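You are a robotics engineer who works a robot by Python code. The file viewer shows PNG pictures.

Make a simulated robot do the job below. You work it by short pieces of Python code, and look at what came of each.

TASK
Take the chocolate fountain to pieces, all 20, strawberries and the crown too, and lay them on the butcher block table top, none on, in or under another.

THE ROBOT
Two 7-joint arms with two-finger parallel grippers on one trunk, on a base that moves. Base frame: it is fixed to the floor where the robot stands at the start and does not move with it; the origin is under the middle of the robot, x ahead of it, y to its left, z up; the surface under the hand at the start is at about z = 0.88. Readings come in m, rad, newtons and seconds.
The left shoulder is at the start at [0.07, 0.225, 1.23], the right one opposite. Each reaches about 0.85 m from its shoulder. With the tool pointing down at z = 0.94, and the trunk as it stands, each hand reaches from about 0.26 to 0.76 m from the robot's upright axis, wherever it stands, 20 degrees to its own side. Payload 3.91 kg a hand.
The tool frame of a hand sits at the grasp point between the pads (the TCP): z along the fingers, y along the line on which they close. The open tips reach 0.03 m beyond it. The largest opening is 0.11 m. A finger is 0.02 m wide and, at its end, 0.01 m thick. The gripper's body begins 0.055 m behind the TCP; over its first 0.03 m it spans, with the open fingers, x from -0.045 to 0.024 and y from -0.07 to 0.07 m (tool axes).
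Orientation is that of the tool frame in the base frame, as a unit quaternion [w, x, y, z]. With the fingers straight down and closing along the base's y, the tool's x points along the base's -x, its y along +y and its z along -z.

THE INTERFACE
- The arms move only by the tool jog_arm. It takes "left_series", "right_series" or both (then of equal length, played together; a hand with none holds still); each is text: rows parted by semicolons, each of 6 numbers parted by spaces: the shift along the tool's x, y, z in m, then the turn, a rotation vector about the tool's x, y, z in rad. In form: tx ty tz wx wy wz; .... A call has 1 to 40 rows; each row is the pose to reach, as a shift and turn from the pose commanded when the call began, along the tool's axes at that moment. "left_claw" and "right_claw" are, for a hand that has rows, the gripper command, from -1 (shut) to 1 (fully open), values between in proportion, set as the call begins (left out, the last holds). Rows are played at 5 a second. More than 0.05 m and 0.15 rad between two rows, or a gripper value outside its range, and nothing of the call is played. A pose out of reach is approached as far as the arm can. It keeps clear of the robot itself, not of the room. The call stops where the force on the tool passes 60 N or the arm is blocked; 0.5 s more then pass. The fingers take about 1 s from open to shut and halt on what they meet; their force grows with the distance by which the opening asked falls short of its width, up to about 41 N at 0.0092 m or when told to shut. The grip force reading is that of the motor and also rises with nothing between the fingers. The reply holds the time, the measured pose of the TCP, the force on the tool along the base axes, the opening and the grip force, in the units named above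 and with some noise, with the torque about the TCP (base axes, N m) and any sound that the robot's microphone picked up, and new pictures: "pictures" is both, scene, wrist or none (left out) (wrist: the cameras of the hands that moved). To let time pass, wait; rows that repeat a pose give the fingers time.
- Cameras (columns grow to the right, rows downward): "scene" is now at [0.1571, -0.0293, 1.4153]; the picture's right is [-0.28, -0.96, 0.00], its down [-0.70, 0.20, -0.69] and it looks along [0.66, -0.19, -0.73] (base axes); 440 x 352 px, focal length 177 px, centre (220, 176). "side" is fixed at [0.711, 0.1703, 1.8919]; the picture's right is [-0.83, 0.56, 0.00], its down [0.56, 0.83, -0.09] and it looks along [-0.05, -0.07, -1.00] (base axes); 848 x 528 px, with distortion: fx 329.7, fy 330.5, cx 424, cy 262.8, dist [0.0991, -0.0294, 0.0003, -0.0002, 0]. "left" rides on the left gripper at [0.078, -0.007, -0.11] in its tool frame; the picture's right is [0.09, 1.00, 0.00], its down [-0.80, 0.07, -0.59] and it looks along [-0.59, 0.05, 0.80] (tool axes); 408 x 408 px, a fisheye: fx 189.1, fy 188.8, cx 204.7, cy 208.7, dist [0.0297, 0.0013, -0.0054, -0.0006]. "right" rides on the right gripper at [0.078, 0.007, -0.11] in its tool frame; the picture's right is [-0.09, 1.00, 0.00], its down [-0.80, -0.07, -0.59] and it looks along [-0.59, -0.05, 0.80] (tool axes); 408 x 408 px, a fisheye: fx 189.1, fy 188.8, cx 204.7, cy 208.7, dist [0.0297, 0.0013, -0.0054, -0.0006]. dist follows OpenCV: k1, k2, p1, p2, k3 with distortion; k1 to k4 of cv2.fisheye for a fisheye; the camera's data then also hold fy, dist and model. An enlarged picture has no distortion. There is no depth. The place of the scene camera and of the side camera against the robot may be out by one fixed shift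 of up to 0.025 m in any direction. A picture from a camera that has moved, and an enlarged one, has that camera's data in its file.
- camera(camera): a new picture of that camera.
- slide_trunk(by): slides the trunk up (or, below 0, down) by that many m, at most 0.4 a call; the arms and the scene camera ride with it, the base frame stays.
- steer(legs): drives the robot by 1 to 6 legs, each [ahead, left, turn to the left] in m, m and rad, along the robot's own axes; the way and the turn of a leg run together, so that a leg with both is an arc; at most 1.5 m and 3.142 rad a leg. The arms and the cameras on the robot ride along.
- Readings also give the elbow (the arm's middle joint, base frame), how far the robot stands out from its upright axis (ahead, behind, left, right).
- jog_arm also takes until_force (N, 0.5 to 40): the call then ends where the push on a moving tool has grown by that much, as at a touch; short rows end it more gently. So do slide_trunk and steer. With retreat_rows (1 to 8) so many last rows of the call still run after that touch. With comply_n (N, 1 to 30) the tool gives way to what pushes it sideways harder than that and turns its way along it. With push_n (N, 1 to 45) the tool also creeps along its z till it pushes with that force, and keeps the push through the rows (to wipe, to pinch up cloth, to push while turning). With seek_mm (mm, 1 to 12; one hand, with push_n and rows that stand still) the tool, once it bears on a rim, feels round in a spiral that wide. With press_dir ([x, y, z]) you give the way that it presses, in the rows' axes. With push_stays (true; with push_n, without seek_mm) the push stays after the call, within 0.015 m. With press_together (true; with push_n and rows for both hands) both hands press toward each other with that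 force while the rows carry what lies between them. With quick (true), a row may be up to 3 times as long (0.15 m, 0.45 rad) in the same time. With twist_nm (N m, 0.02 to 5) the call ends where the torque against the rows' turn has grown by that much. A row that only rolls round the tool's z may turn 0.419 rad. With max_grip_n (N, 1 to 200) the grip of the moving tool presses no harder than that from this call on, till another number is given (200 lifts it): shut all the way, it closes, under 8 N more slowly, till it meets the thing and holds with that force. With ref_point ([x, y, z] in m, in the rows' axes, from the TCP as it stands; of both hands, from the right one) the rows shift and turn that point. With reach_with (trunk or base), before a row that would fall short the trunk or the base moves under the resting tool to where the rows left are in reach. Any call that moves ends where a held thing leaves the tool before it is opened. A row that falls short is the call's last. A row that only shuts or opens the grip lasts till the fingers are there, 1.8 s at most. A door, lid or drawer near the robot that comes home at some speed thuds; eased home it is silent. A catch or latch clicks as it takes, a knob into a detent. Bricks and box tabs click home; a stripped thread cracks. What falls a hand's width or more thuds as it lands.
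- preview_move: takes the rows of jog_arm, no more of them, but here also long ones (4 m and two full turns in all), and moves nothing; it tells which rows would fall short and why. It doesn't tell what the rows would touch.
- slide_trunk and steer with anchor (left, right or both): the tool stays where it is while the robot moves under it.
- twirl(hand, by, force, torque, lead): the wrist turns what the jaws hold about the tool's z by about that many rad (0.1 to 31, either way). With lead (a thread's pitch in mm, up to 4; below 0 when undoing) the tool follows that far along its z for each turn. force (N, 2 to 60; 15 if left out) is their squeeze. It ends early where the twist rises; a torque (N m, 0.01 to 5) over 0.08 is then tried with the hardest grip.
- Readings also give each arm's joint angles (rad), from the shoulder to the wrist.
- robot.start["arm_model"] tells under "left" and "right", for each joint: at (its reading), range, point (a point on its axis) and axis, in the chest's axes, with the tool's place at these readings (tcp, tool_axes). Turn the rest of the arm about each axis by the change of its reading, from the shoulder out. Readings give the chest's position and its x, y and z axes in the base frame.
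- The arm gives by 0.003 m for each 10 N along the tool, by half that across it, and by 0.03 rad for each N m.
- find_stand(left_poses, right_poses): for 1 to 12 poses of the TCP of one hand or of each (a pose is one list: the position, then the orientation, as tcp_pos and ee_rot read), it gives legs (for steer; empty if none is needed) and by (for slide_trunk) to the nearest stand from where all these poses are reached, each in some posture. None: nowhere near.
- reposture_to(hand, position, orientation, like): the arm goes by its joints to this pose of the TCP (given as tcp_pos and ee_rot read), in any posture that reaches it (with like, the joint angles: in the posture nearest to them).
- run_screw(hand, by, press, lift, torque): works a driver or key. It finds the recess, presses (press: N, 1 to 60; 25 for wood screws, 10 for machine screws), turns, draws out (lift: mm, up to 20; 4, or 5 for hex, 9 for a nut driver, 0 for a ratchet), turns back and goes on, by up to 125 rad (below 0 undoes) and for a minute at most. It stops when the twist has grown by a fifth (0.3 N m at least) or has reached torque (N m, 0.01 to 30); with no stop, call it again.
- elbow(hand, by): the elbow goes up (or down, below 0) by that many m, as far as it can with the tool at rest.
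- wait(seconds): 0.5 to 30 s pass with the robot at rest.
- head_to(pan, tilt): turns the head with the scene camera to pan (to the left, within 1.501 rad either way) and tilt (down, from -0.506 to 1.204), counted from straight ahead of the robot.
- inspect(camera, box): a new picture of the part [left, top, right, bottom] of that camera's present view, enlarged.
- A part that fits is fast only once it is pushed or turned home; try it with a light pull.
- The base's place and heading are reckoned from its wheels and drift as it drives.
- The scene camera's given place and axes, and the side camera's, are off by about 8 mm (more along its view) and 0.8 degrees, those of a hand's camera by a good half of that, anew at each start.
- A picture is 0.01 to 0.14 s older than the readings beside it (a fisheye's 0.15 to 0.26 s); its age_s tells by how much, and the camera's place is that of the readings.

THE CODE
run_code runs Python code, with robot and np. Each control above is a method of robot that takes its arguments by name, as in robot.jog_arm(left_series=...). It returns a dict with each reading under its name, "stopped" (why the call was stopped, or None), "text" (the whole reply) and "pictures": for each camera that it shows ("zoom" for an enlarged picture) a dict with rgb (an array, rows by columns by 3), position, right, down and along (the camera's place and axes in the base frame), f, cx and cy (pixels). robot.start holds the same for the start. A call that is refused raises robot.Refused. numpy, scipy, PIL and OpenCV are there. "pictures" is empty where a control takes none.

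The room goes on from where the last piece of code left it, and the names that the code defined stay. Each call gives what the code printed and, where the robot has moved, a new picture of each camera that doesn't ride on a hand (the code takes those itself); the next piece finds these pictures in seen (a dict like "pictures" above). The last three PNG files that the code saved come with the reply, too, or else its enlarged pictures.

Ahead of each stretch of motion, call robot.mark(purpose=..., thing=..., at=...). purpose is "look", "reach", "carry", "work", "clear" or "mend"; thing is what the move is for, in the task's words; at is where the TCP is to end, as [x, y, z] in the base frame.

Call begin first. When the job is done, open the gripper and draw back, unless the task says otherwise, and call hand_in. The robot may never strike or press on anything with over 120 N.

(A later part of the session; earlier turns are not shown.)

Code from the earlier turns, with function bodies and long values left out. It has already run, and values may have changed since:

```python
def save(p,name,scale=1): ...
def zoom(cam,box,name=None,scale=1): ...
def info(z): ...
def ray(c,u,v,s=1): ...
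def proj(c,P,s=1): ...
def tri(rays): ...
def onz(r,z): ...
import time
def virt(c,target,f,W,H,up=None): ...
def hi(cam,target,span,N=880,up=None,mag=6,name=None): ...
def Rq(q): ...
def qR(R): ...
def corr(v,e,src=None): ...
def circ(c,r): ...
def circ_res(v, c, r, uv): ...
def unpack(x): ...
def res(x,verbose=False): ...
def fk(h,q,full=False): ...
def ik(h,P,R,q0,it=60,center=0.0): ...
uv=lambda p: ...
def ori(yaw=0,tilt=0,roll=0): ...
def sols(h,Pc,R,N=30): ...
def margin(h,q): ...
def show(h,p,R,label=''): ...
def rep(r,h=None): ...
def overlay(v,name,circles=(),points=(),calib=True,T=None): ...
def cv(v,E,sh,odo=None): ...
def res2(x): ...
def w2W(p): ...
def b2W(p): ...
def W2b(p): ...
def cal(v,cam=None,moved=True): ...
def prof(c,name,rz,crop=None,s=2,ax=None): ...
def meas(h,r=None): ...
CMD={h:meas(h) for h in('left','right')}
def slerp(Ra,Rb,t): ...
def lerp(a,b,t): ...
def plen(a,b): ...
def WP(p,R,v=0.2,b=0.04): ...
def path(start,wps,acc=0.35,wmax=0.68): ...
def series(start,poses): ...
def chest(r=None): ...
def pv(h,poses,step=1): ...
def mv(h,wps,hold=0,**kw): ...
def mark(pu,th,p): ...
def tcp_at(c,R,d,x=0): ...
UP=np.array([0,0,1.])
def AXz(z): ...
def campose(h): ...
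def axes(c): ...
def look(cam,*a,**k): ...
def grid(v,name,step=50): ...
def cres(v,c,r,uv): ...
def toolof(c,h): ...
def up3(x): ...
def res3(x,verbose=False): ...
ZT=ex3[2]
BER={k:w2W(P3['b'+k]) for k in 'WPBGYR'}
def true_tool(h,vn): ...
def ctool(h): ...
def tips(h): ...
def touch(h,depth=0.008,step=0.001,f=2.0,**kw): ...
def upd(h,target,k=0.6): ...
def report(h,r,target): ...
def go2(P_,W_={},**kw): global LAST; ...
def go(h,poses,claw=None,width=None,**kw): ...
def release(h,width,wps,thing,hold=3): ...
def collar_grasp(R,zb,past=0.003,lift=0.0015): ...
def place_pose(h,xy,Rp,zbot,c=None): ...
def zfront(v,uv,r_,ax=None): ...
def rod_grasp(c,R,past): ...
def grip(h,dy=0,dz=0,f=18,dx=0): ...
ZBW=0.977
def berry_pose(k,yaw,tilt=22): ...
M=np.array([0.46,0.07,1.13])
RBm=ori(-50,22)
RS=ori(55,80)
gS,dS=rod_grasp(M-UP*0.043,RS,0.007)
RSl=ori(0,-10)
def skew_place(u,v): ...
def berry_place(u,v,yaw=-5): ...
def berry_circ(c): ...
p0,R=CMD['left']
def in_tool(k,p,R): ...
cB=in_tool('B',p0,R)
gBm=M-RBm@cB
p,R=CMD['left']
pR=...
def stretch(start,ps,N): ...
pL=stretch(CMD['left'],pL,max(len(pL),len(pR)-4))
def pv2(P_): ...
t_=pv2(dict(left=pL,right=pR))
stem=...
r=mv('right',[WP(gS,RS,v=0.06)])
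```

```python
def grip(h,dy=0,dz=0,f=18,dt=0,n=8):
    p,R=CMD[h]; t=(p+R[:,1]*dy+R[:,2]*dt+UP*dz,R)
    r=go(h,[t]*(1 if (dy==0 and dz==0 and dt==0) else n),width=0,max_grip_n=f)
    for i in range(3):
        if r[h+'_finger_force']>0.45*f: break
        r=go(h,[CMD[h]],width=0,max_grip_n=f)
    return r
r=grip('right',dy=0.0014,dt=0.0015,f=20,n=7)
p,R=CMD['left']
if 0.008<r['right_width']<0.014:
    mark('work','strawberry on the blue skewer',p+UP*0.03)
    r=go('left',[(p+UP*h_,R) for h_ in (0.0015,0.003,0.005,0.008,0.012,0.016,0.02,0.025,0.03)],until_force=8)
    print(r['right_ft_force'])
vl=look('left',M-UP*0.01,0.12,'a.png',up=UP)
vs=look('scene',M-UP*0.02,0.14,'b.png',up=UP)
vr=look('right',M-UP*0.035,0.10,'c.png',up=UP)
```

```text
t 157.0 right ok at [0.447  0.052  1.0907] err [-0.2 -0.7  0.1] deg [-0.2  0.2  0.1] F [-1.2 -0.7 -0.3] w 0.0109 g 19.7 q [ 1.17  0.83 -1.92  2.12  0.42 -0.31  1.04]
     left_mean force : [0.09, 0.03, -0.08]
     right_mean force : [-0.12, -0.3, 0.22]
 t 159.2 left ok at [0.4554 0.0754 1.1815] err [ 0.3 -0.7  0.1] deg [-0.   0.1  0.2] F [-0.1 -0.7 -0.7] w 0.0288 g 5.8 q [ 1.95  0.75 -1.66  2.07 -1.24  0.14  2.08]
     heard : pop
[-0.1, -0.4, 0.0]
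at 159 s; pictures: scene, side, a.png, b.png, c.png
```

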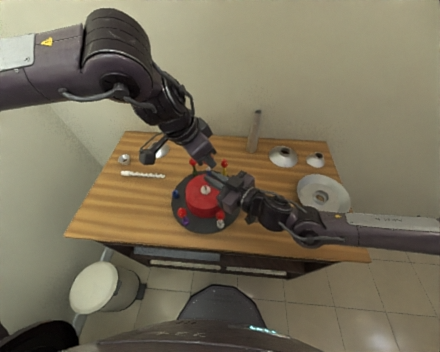

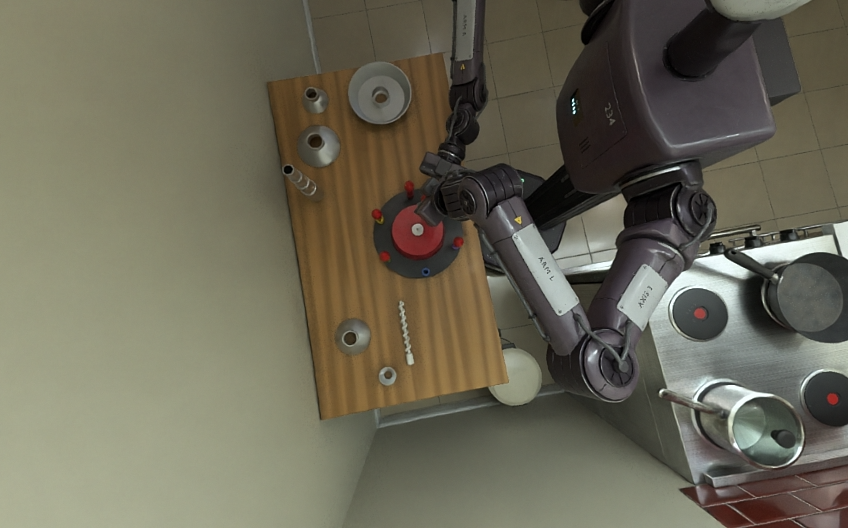

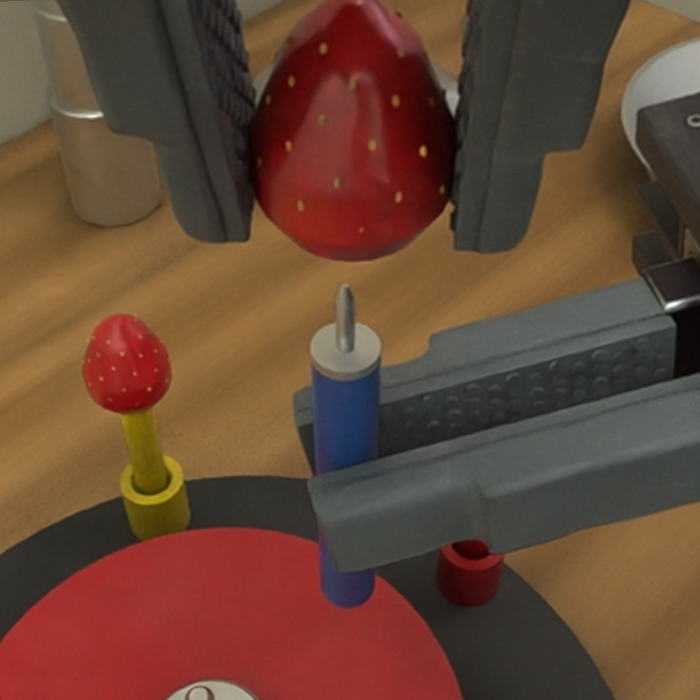

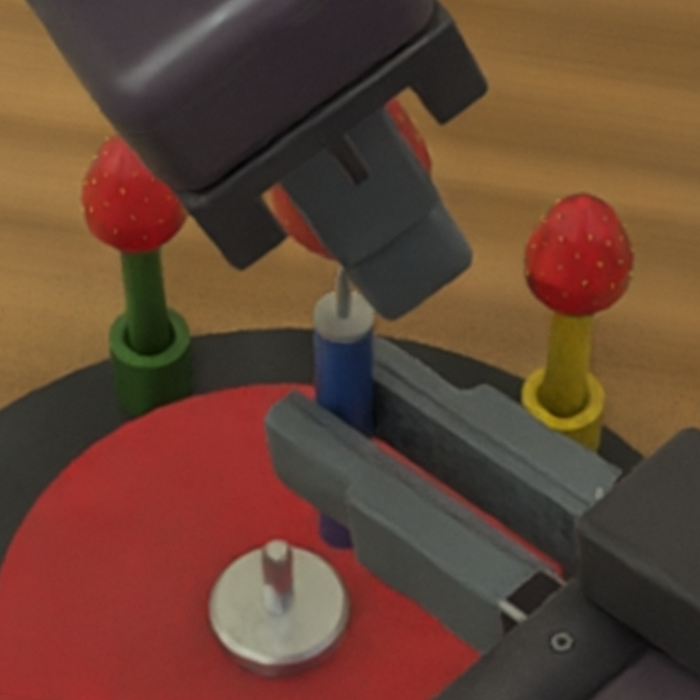

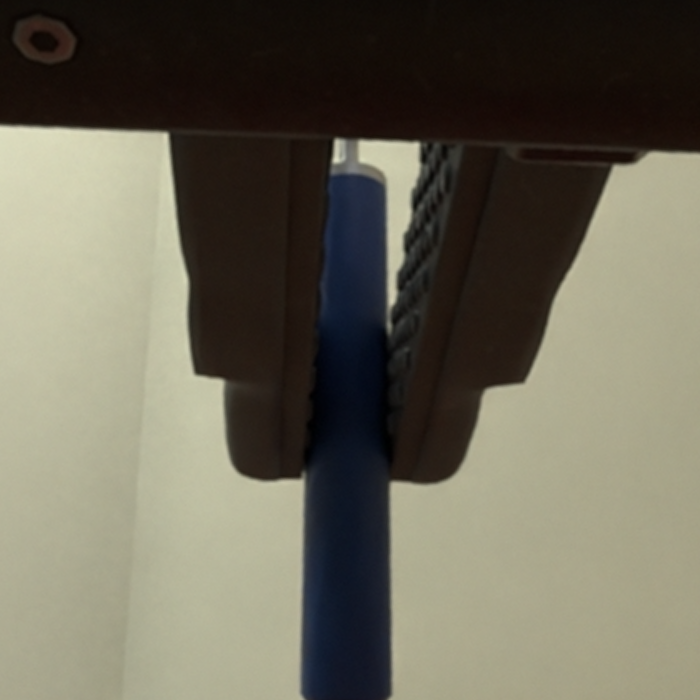

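```python
ZBB=0.9655
def berry_place(u,v,c,yaw=-5): R=ori(yaw,22); return np.array([u,v,ZT+ZBW-ZBB])-R@c,R
def carry_paths(bs,ss,c,hb=0.003,hs=0.003):
    pb,Rb_=berry_place(*bs,c); ps=skew_place(*ss); p,R=CMD['left']
    mid=np.array([0.5*(p[0]+pb[0]),max(0.5*(p[1]+pb[1]),0.25),1.15])
    pL=path(CMD['left'],[WP(mid,slerp(R,Rb_,0.5),b=0.12),WP(pb+UP*0.07,Rb_,b=(0.08,0.045)),WP(pb+UP*hb,Rb_,v=0.08)])
    pR=path(CMD['right'],[WP([0.5*(gS[0]+ps[0])-0.01,min(-0.10,ps[1]+0.03),1.085],slerp(RS,RSl,0.45),b=0.1),WP(ps+UP*0.07,RSl,b=(0.08,0.045)),WP(ps+UP*hs,RSl,v=0.08)])
    N=max(len(pL),len(pR))
    return dict(left=stretch(CMD['left'],pL,N),right=stretch(CMD['right'],pR,N)),pb,ps
PP,pb,ps=carry_paths((0.495,0.47),(0.56,-0.195),cB,0.004,0.004)
t_=pv2(PP); print(len(PP['left']),t_)
if 'every row' in t_:
    mark('carry','strawberry and blue skewer',pb)
    r=go2(PP)
    r=touch('left',0.008,0.001,f=1.8); print('expected',pb[2])
    mark('carry','blue skewer',ps)
    r=touch('right',0.008,0.001); print('expected',ps[2])
    vl=look('left',[0.495,0.47,ZT+0.012],0.08,'a.png',up=UP,circles=[[0.495,0.47,ZT,0.009]],points=tips('left'))
    vr=look('right',[0.56,-0.195,ZT+0.006],0.12,'b.png',up=[1,0,0],points=tips('right'))
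    vs=look('scene',[0.56,-0.195,ZT+0.02],0.14,'c.png',up=UP,points=tips('right'))
```

```text
19 every row is in reach
 t 164.2 left ok at [0.4895 0.4708 0.9159] err [1.6 0.2 0.3] deg [-0.  -0.1  0.1] F [ 0.3 -1.   0.3] w 0.0288 g 6.6 q [ 1.44  1.35 -2.    1.57 -0.63 -0.07  1.67]
 t 164.2 right ok at [ 0.5632 -0.195   0.9141] err [-1.1  0.  -0.2] deg [-0.   0.1  0.1] F [ 0.7 -0.7 -0.3] w 0.0109 g 18.4 q [ 1.46  0.3  -2.02  0.86 -1.27  0.32  2.17]
 t 166.0 left STOP stopped in row 6 (left hand): the force on the tool changed by as much as was asked; the comman at [0.49   0.4715 0.9118] err [1.1 0.8 4. ] deg [ 0.1 -0.   0.1] F [-0.7  0.1  0.7] w 0.0288 g 5.9 q [ 1.43  1.35 -2.    1.56 -0.62 -0.07  1.68]
expected 0.9116187710211183
 t 167.6 right STOP stopped in row 6 (right hand): the force on the tool changed by as much as was asked; the comma at [ 0.5633 -0.196   0.9104] err [-0.3 -1.   4.2] deg [ 0.1  0.1 -0.2] F [ 0.2  0.5 -0.6] w 0.0109 g 18.7 q [ 1.45  0.29 -2.02  0.85 -1.27  0.32  2.17]
expected 0.9103399786929607
at 168 s; pictures: scene, side, a.png, b.png, c.png
```

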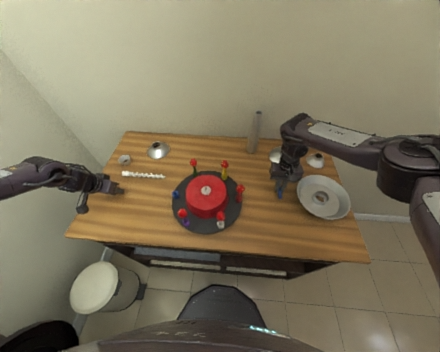

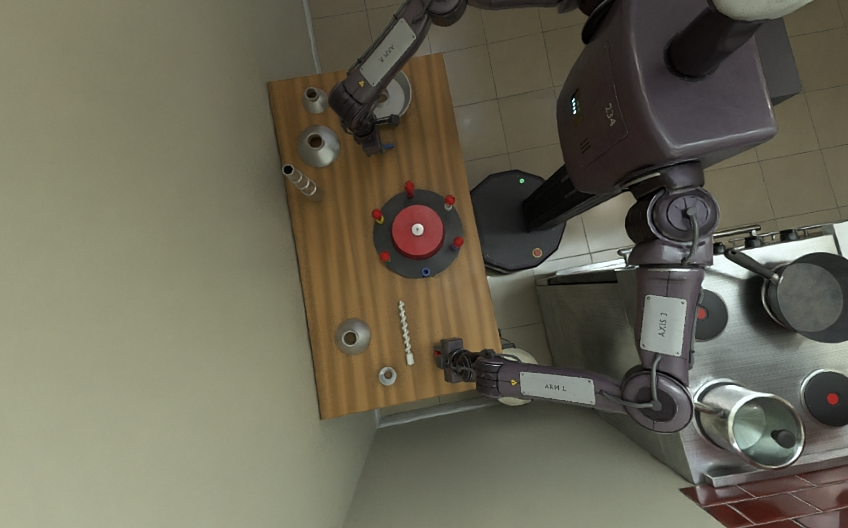

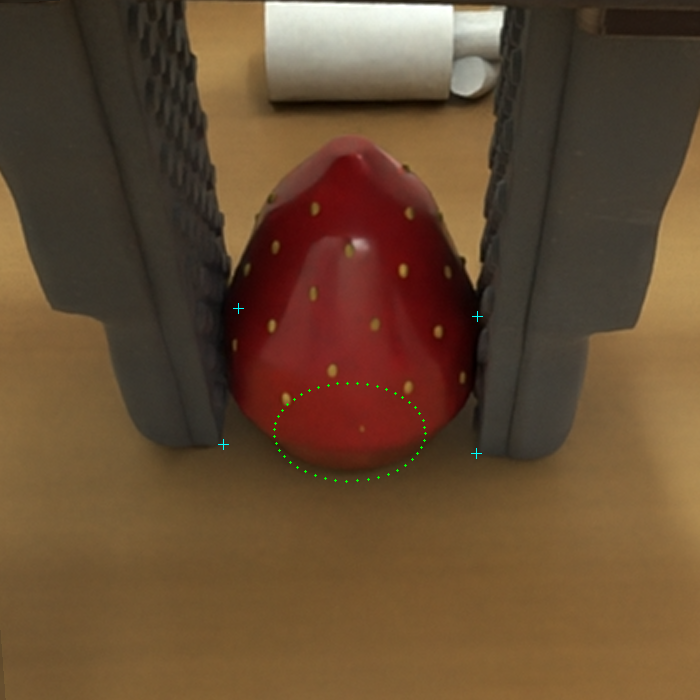

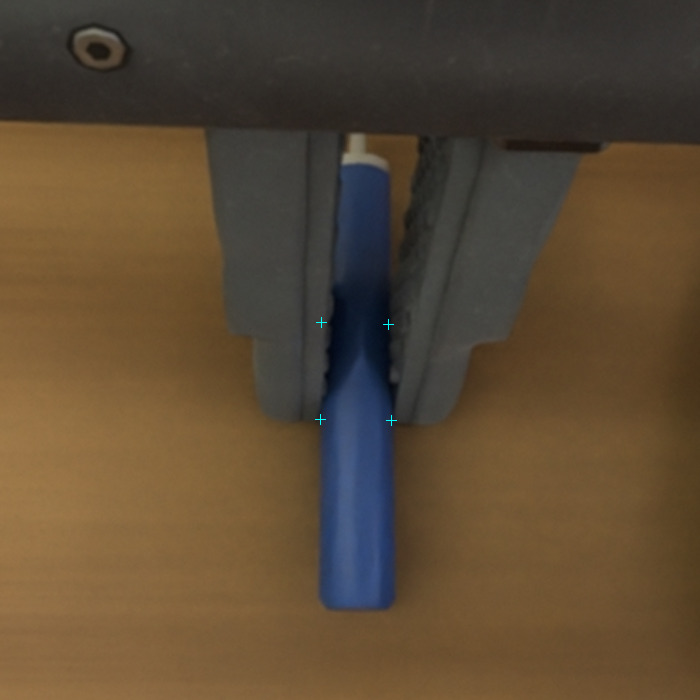

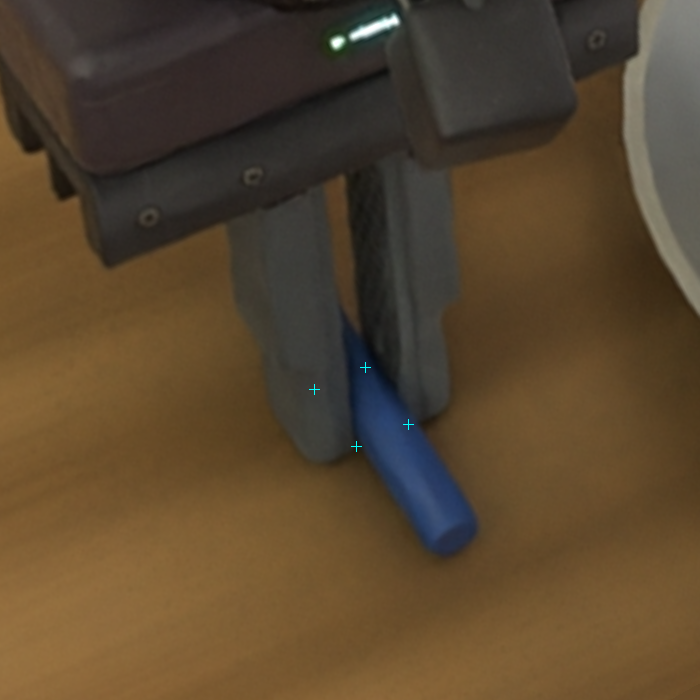

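```python
mark('clear','strawberry and blue skewer',CMD['left'][0]+UP*0.06)
r=go2(dict(left=[CMD['left']]*5,right=[CMD['right']]*5),dict(left=0.05,right=0.032))
vl=look('left',[0.495,0.47,ZT+0.012],0.08,'a.png',up=UP,circles=[[0.495,0.47,ZT,0.009]],points=tips('left'))
vr=look('right',[0.56,-0.195,ZT+0.006],0.12,'b.png',up=[1,0,0],points=tips('right'))
```

```text
t 169.2 left ok at [0.4903 0.4691 0.9112] err [ 0.4 -2.4 -0.6] deg [-0.1  0.1 -0. ] F [-0.1 -0.9  0.3] w 0.0496 g 0.1 q [ 1.43  1.34 -2.    1.56 -0.62 -0.07  1.68]
 t 169.2 right ok at [ 0.5655 -0.1945  0.912 ] err [2.2 1.5 1.6] deg [-0.1  0.1  0. ] F [-0.1 -0.2  0.2] w 0.0316 g 0.1 q [ 1.45  0.29 -2.02  0.84 -1.27  0.33  2.16]
     left_mean force : [-0.29, -0.31, 1.0]
     right_mean force : [-0.07, 0.05, -0.18]
at 169 s; pictures: scene, side, a.png, b.png
```

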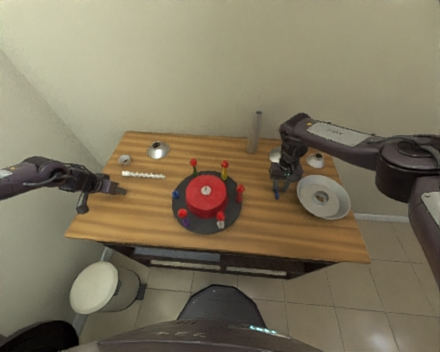

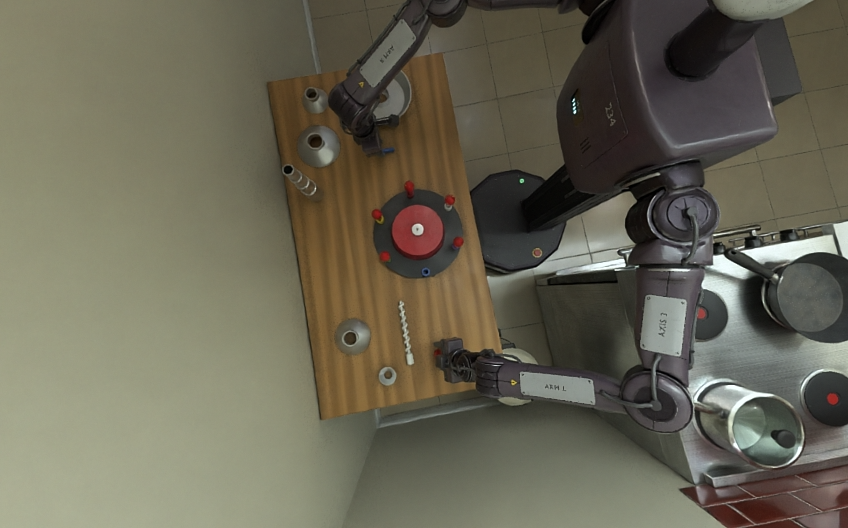

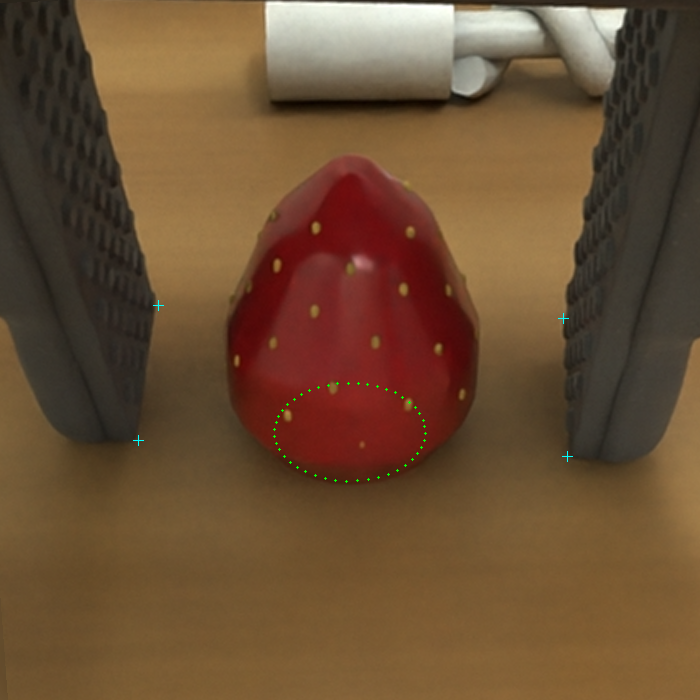

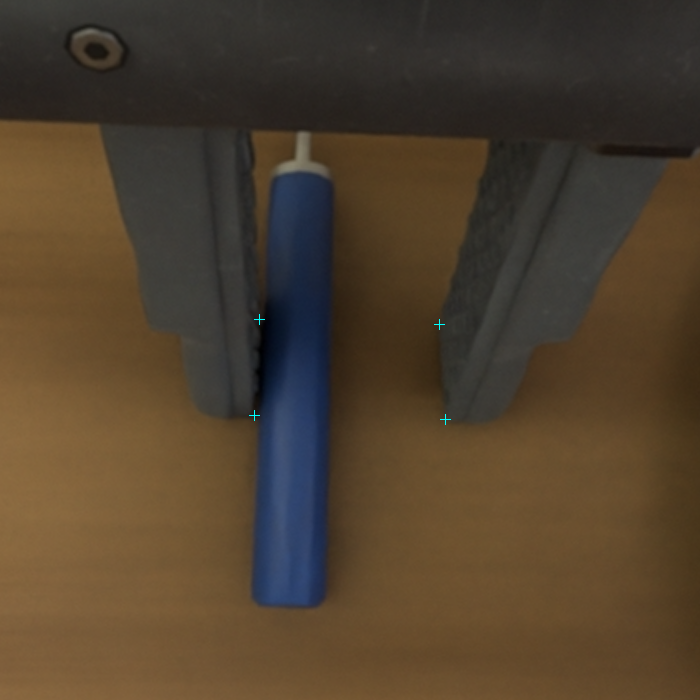

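```python
pl_,Rl=CMD['left']; pr_,Rr=CMD['right']
r=go2(dict(left=path(CMD['left'],[WP(pl_+UP*0.055,Rl,v=0.12)]),right=path(CMD['right'],[WP(pr_+UP*0.045+[0,0.002,0],Rr,v=0.1)])))
v1=look('right',[0.56,-0.185,ZT+0.006],0.14,'a.png',up=[1,0,0])
time.sleep(2)
v2=look('right',[0.56,-0.185,ZT+0.006],0.14,'b.png',up=[1,0,0])
print(robot.camera(camera='right')['text'])
```

```text
t 170.6 left ok at [0.4901 0.4709 0.967 ] err [ 0.1 -0.6  0.2] deg [-0.1  0.1 -0. ] F [-0.1  0.4  0.4] w 0.0497 g 0.0 q [ 1.53  1.43 -1.92  1.65 -0.8  -0.08  1.67]
 t 170.6 right ok at [ 0.5643 -0.1926  0.9565] err [0.9 1.4 1.1] deg [-0.1  0.1  0. ] F [-0.3  0.4 -1.2] w 0.0316 g 0.1 q [ 1.57  0.34 -2.05  0.97 -1.31  0.37  2.22]
taken
at 171 s; pictures: scene, side, a.png, b.png
```

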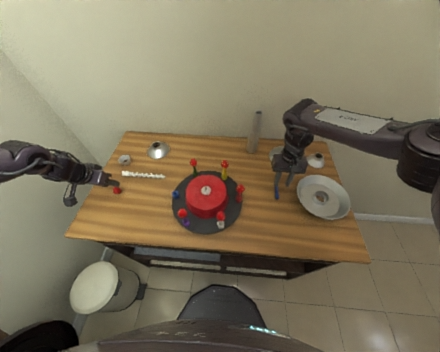

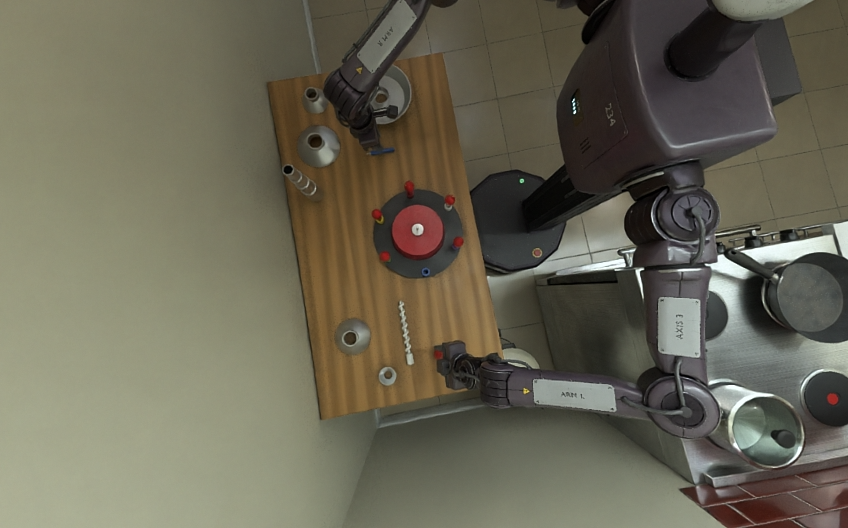

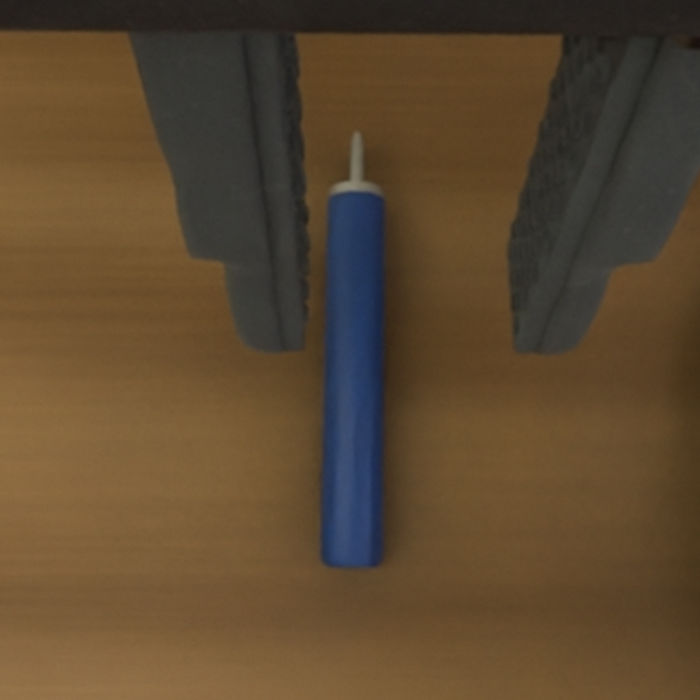

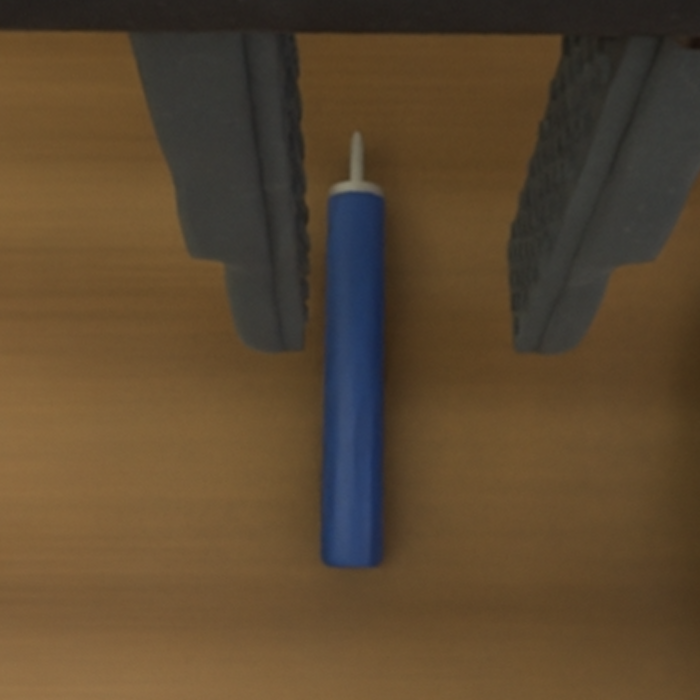

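```python
CB=np.array([0.003,0,0.024]); NAME=dict(B='blue',P='purple',G='green',W='white',Y='yellow',R='red')
gS2=gS+[0.0013,0.0005,0]+RS[:,1]*0.0014
def berry_offset(k):
    c=np.r_[BER[k][:2],ZBW]; v=look('left',c,0.10,'a.png',up=UP,circles=berry_circ(c),points=tips('left'))
    im=v['rgb'].astype(float); T=np.array([proj(v,t)[0] for t in tips('left')])
    row=im[335:365].mean(0); red=(row[:,0]>1.9*row[:,1])&(row[:,0]>1.9*row[:,2])
    return v,T
def pick_and_meet(k,yaw):
    global cB
    R=ori(yaw,22); c=np.r_[BER[k][:2],ZBW]; gb=c-R@CB; p,Rc=CMD['left']
    top=gb+UP*0.03-R[:,2]*0.04
    mid=0.5*(p+top); mid[1]=max(mid[1],0.28); mid[2]=1.075
    pr=path(CMD['left'],[WP(mid,slerp(Rc,R,0.5),b=0.1),WP(top,R,b=(0.06,0.04)),WP(gb,R,v=0.07)])
    t_=pv('left',pr)
    if 'every row' not in t_: print(t_); return False
    mark('reach','strawberry on the %s skewer'%NAME[k],gb)
    r=go('left',pr,width=0.05)
    if r['stopped']: return False
    v,T=berry_offset(k)
    e=meas('left')[0]-gb
    if np.linalg.norm(e)>0.0035: print('off',e); return False
    CMD['left']=(CMD['left'][0],CMD['left'][1])
    r=go('left',[(gb,R)] if np.linalg.norm(CMD['left'][0]-gb)>0.001 else [CMD['left']],width=0,max_grip_n=8)
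    for i in range(4):
        if r['left_finger_force']>3.6: break
        r=go('left',[CMD['left']],width=0,max_grip_n=8)
    if not 0.026<r['left_width']<0.032: print('grip?'); return False
    p,R=CMD['left']; cB=in_tool(k,p,R); gBm=M-RBm@cB; print('cB',cB)
    pL=path(CMD['left'],[WP(p+UP*0.03,R,v=0.06,b=0.004),WP(p+UP*0.125,slerp(R,RBm,0.3),v=0.16,b=(0.03,0.07)),WP(gBm,RBm,v=0.16)])
    q,Rq_=CMD['right']
    pR=path(CMD['right'],[WP([0.5*(q[0]+0.40),min(q[1]+0.02,-0.11),1.08],slerp(Rq_,RS,0.5),b=0.1),WP(gS2-RS[:,2]*0.07,RS,b=(0.05,0.04)),WP(gS2,RS,v=0.07)])
    pR=[CMD['right']]*max(0,len(pL)+5-len(pR))+pR
    t_=pv2(dict(left=pL,right=pR))
    if 'every row' not in t_: print(t_); return False
    mark('carry','strawberry on the %s skewer'%NAME[k],gBm)
    r=go2(dict(left=pL,right=pR),dict(right=0.036))
    vr=look('right',M-UP*0.035,0.10,'b.png',up=UP,circles=stem,points=tips('right'))
    vl=look('left',M-UP*0.035,0.10,'c.png',up=UP,circles=stem,points=tips('right'))
    return not r['stopped']
print(pick_and_meet('P',-40))
```

```text
t 174.0 left ok at [0.3796 0.1587 1.0001] err [ 0.7 -1.2 -0.3] deg [-0.2 -0.1  0.2] F [-0.6 -0.  -0.5] w 0.0497 g 0.1 q [ 1.52  1.12 -1.88  2.31 -0.95 -0.41  1.92]
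 t 176.0 left ok at [0.3793 0.1585 1.0005] err [ 0.  -0.6  0.3] deg [-0.3 -0.1  0.1] F [0.3 0.3 0.5] w 0.0289 g 5.2 q [ 1.52  1.12 -1.87  2.31 -0.95 -0.41  1.92]
     left_mean force : [-0.02, -0.18, -0.03]
     right_mean force : [0.06, 0.08, -0.1]
cB [0.0037 0.     0.0235]
 t 180.7 left ok at [0.4554 0.0727 1.1522] err [-1.2 -1.4 -1. ] deg [ 0.1 -0.1  0.1] F [-0.4  0.  -0.7] w 0.0289 g 5.8 q [ 1.84  0.75 -1.64  2.07 -1.23  0.04  2.06]
 t 180.7 right ok at [0.4451 0.0511 1.0922] err [-1.2 -0.4  0.9] deg [-0.1  0.3 -0.2] F [0.6 0.4 0.6] w 0.0354 g 0.0 q [ 1.23  0.81 -2.    2.12  0.48 -0.32  1.05]
True
at 181 s; pictures: scene, side, a.png, b.png, c.png
```

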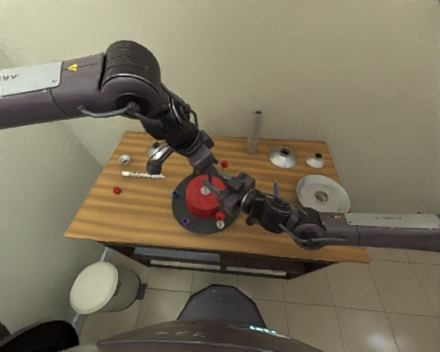

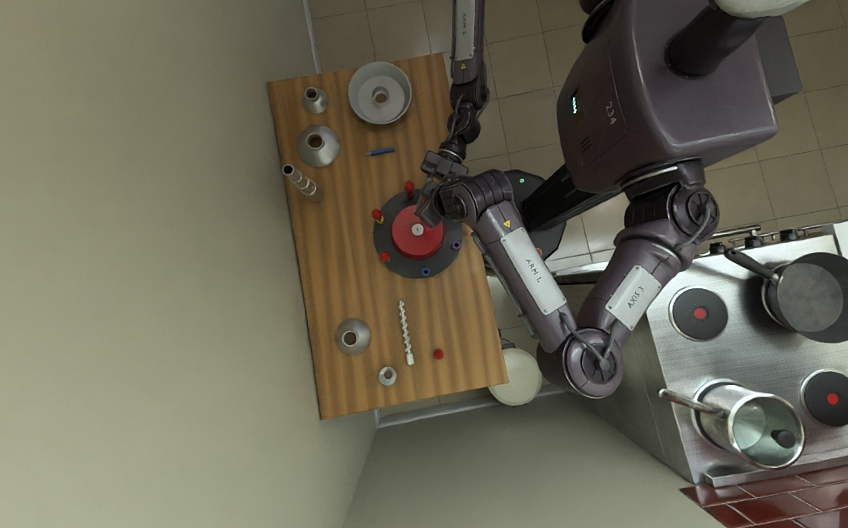

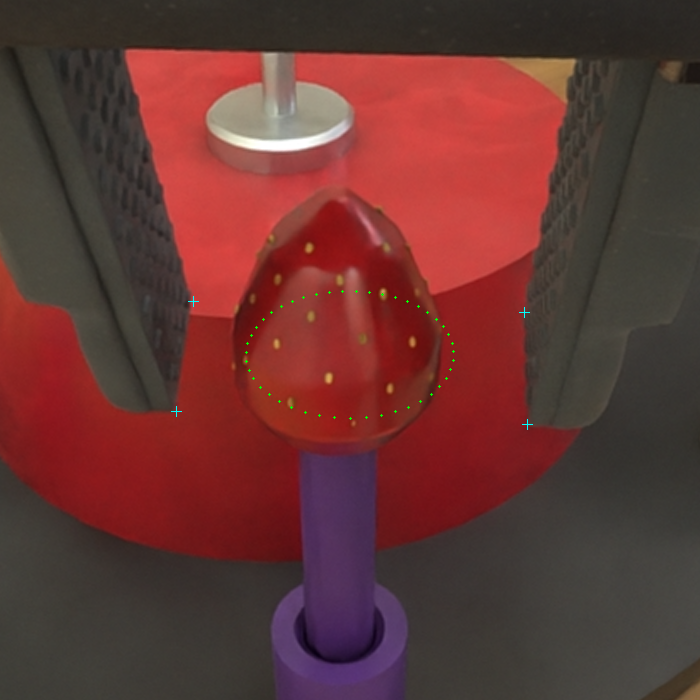

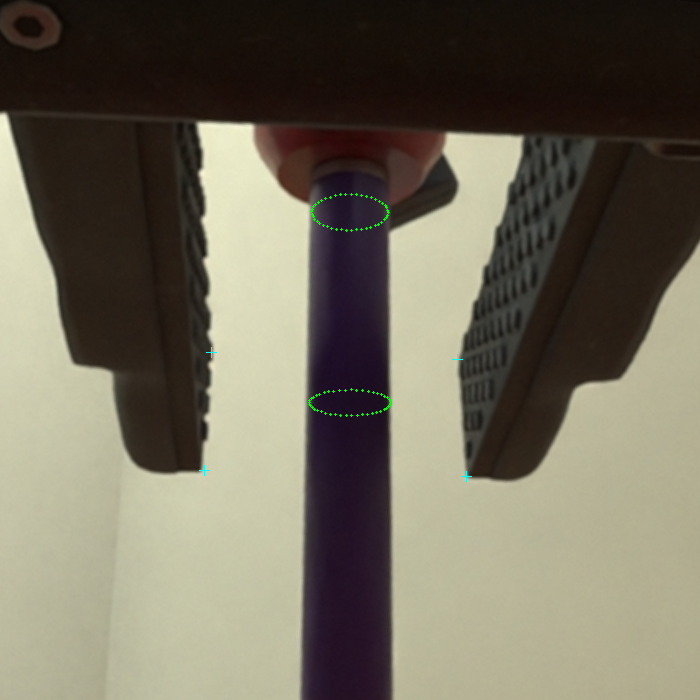

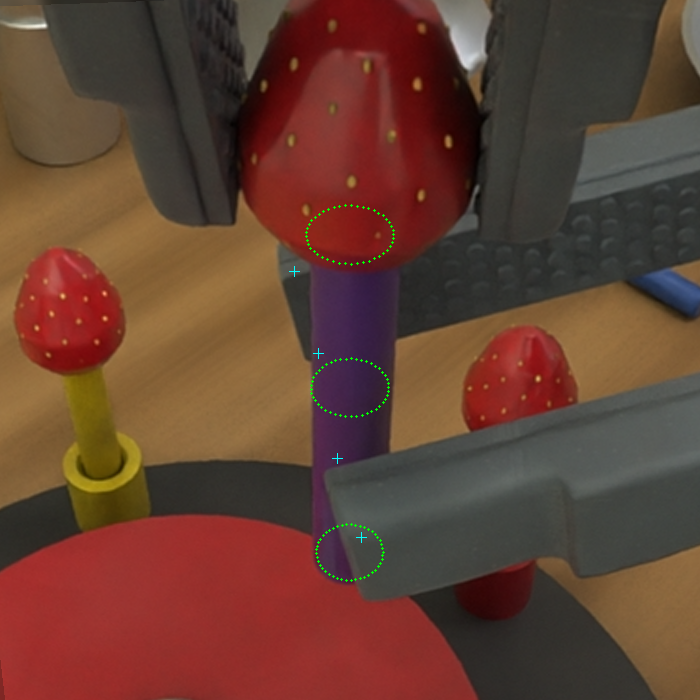

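```python
def upd(h,target,k=0.35):
    m=meas(h); CMD[h]=(target[0]+k*(m[0]-target[0]),slerp(target[1],m[1],0.3))
def touch(h,depth=0.008,step=0.001,f=2.0,**kw):
    p,R=CMD[h]
    r=go(h,[(p-UP*d,R) for d in np.arange(step,depth+1e-6,step)],until_force=f,**kw)
    if r['stopped']: CMD[h]=(np.r_[p[:2],meas(h)[0][2]],R)
    return r
def part_and_lay(k,dy,dt,bs,ss):
    nm=NAME[k]; mark('reach',nm+' skewer',gS2)
    r=grip('right',dy=dy,dt=dt,f=20,n=7)
    if not 0.008<r['right_width']<0.014: print('stem grip?'); return False
    p,R=CMD['left']; mark('work','strawberry on the %s skewer'%nm,p+UP*0.027)
    r=go('left',[(p+UP*h_,R) for h_ in (0.0015,0.003,0.005,0.008,0.012,0.017,0.022,0.027)],until_force=8)
    if r['stopped'] or 'pop' not in str(r.get('heard')) or r['left_width']<0.025:
        look('left',M-UP*0.01,0.12,'a.png',up=UP); print('check'); return False
    PP,pb,ps=carry_paths(bs,ss,cB,0.0025,0.0022)
    t_=pv2(PP)
    if 'every row' not in t_: print(t_); return False
    mark('carry','strawberry and %s skewer'%nm,pb)
    r=go2(PP)
    if r['stopped']: return False
    r=touch('left',0.008,0.001,f=1.8); print('expected',pb[2])
    if not r['stopped']: return False
    mark('carry',nm+' skewer',ps)
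    r=touch('right',0.007,0.001); print('expected',ps[2])
    if not r['stopped']: return False
    pl_,Rl=CMD['left']; pr_,Rr=CMD['right']
    mark('clear','strawberry and %s skewer'%nm,pl_+UP*0.055)
    r=go2(dict(left=[CMD['left']]*6+path(CMD['left'],[WP(pl_+UP*0.055,Rl,v=0.12)]),right=[CMD['right']]*6+path(CMD['right'],[WP(pr_+UP*0.045,Rr,v=0.1)])),dict(left=0.05,right=0.028))
    look('left',[*bs,ZT+0.012],0.12,'a.png',N=500,up=UP,circles=[[*bs,ZT,0.009]])
    look('right',[*ss,ZT+0.006],0.16,'b.png',N=500,up=[1,0,0],points=[np.r_[ss,ZT+0.006]])
    return True
print(part_and_lay('P',-0.0018,-0.0015,(0.495,0.39),(0.41,-0.195)))
```

```text
t 182.5 right ok at [0.4448 0.0497 1.092 ] err [-1.4  0.8 -0.1] deg [ 0.  -0.2  0. ] F [-0.8  0.2  0.1] w 0.0105 g 20.1 q [ 1.23  0.82 -2.    2.12  0.47 -0.31  1.05]
     left_mean force : [-0.04, 0.34, -0.15]
     right_mean force : [-0.31, -0.01, 0.01]
 t 184.6 left ok at [0.4554 0.0745 1.179 ] err [-0.5  1.3 -0.6] deg [ 0.1 -0.1 -0.1] F [-0.6 -1.3 -0.2] w 0.0289 g 6.1 q [ 1.92  0.74 -1.65  2.06 -1.24  0.12  2.08]
     heard : pop
 t 189.5 left ok at [0.4905 0.3908 0.917 ] err [0.9 0.3 0.6] deg [0.1 0.2 0.1] F [ 0.2  0.6 -0.4] w 0.0289 g 5.2 q [ 1.41  1.28 -1.96  1.72 -0.66 -0.23  1.83]
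 t 189.5 right ok at [ 0.415  -0.1948  0.9121] err [ 0.7  0.2 -0.4] deg [-0.1 -0.2  0.2] F [ 0.2  0.2 -0.3] w 0.0105 g 19.6 q [ 1.49  0.7  -2.    1.68 -1.19  0.02  2.54]
 t 191.6 left STOP stopped in row 8 (left hand): the force on the tool changed by as much as was asked; the comman at [0.4908 0.3897 0.9122] err [ 0.8 -0.9  3.6] deg [0.1 0.1 0.1] F [-0.2  0.3  0.1] w 0.0289 g 5.6 q [ 1.46  1.26 -2.04  1.71 -0.64 -0.23  1.84]
expected 0.9138644596245359
 t 192.7 right STOP stopped in row 3 (right hand): the force on the tool changed by as much as was asked; the comma at [ 0.4163 -0.1958  0.9119] err [ 1.8 -0.8  6.5] deg [-0.1 -0.1  0.1] F [-0.6  0.3  0.5] w 0.0105 g 20.1 q [ 1.49  0.7  -2.    1.68 -1.2   0.03  2.54]
expected 0.9103399786929607
 t 196.0 left ok at [0.4911 0.3905 0.9655] err [ 1.1 -0.1 -1.7] deg [0.1 0.1 0.1] F [ 0.7 -0.8  0.2] w 0.0501 g 0.1 q [ 1.56  1.34 -1.96  1.8  -0.82 -0.22  1.87]
 t 196.0 right ok at [ 0.4145 -0.194   0.9571] err [0.  0.9 0.2] deg [-0.1 -0.   0.2] F [0.6 0.2 0.4] w 0.0278 g 0.1 q [ 1.56  0.74 -1.94  1.77 -1.29  0.06  2.58]
True
at 196 s; pictures: scene, side, a.png, b.png
```

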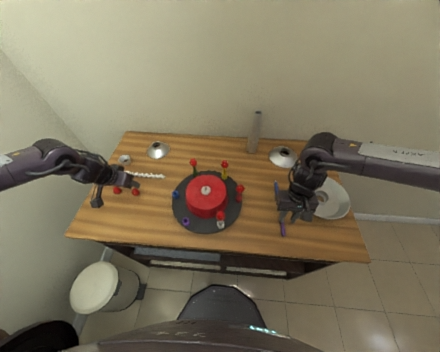

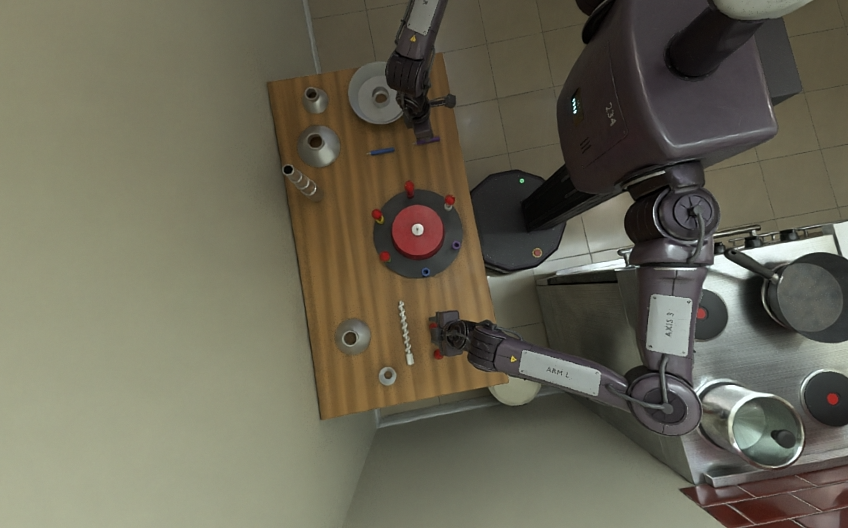

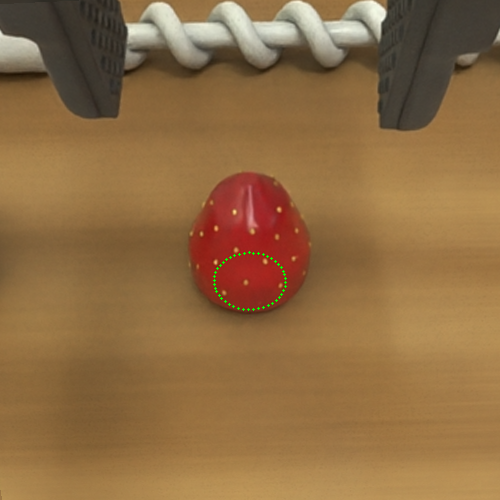

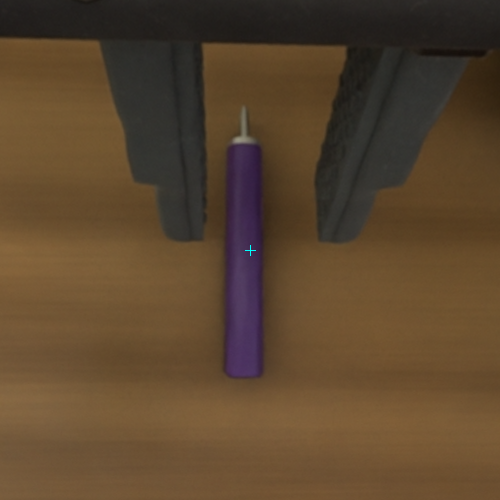

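```python
ZBB=0.967
def skew_place(u,v): return tcp_at([u,v,ZT+0.0078],RSl,dS)
print(pick_and_meet('G',-30))
```

```text
t 199.6 left ok at [0.5933 0.1607 1.0005] err [-0.1 -1.   0.1] deg [-0.2  0.1 -0. ] F [-0.4  0.1 -0.1] w 0.0501 g 0.1 q [ 1.59  0.69 -1.88  1.53 -0.91 -0.09  1.88]
 t 202.4 left ok at [0.593  0.1603 1.0008] err [-0.5 -1.1  0.4] deg [-0.   0.1  0. ] F [-0.3 -0.1  1.7] w 0.0282 g 8.3 q [ 1.59  0.69 -1.88  1.53 -0.91 -0.09  1.88]
     left_mean force : [-0.09, -0.05, 0.13]
     right_mean force : [-0.21, -0.03, 0.14]
cB [0.0031 0.     0.024 ]
 t 207.3 left ok at [0.4555 0.0739 1.1537] err [-0.6 -0.7  0.3] deg [ 0.3 -0.2  0.1] F [-1.   0.1 -0.9] w 0.0281 g 8.4 q [ 1.88  0.75 -1.68  2.07 -1.21  0.06  2.06]
 t 207.3 right ok at [0.4458 0.0503 1.0899] err [-0.5 -1.2 -1.4] deg [ 0.2 -0.2  0.1] F [ 0.5  0.3 -0.5] w 0.0358 g 0.1 q [ 1.22  0.82 -1.99  2.12  0.47 -0.31  1.05]
True
at 207 s; pictures: scene, side, a.png, b.png, c.png
```

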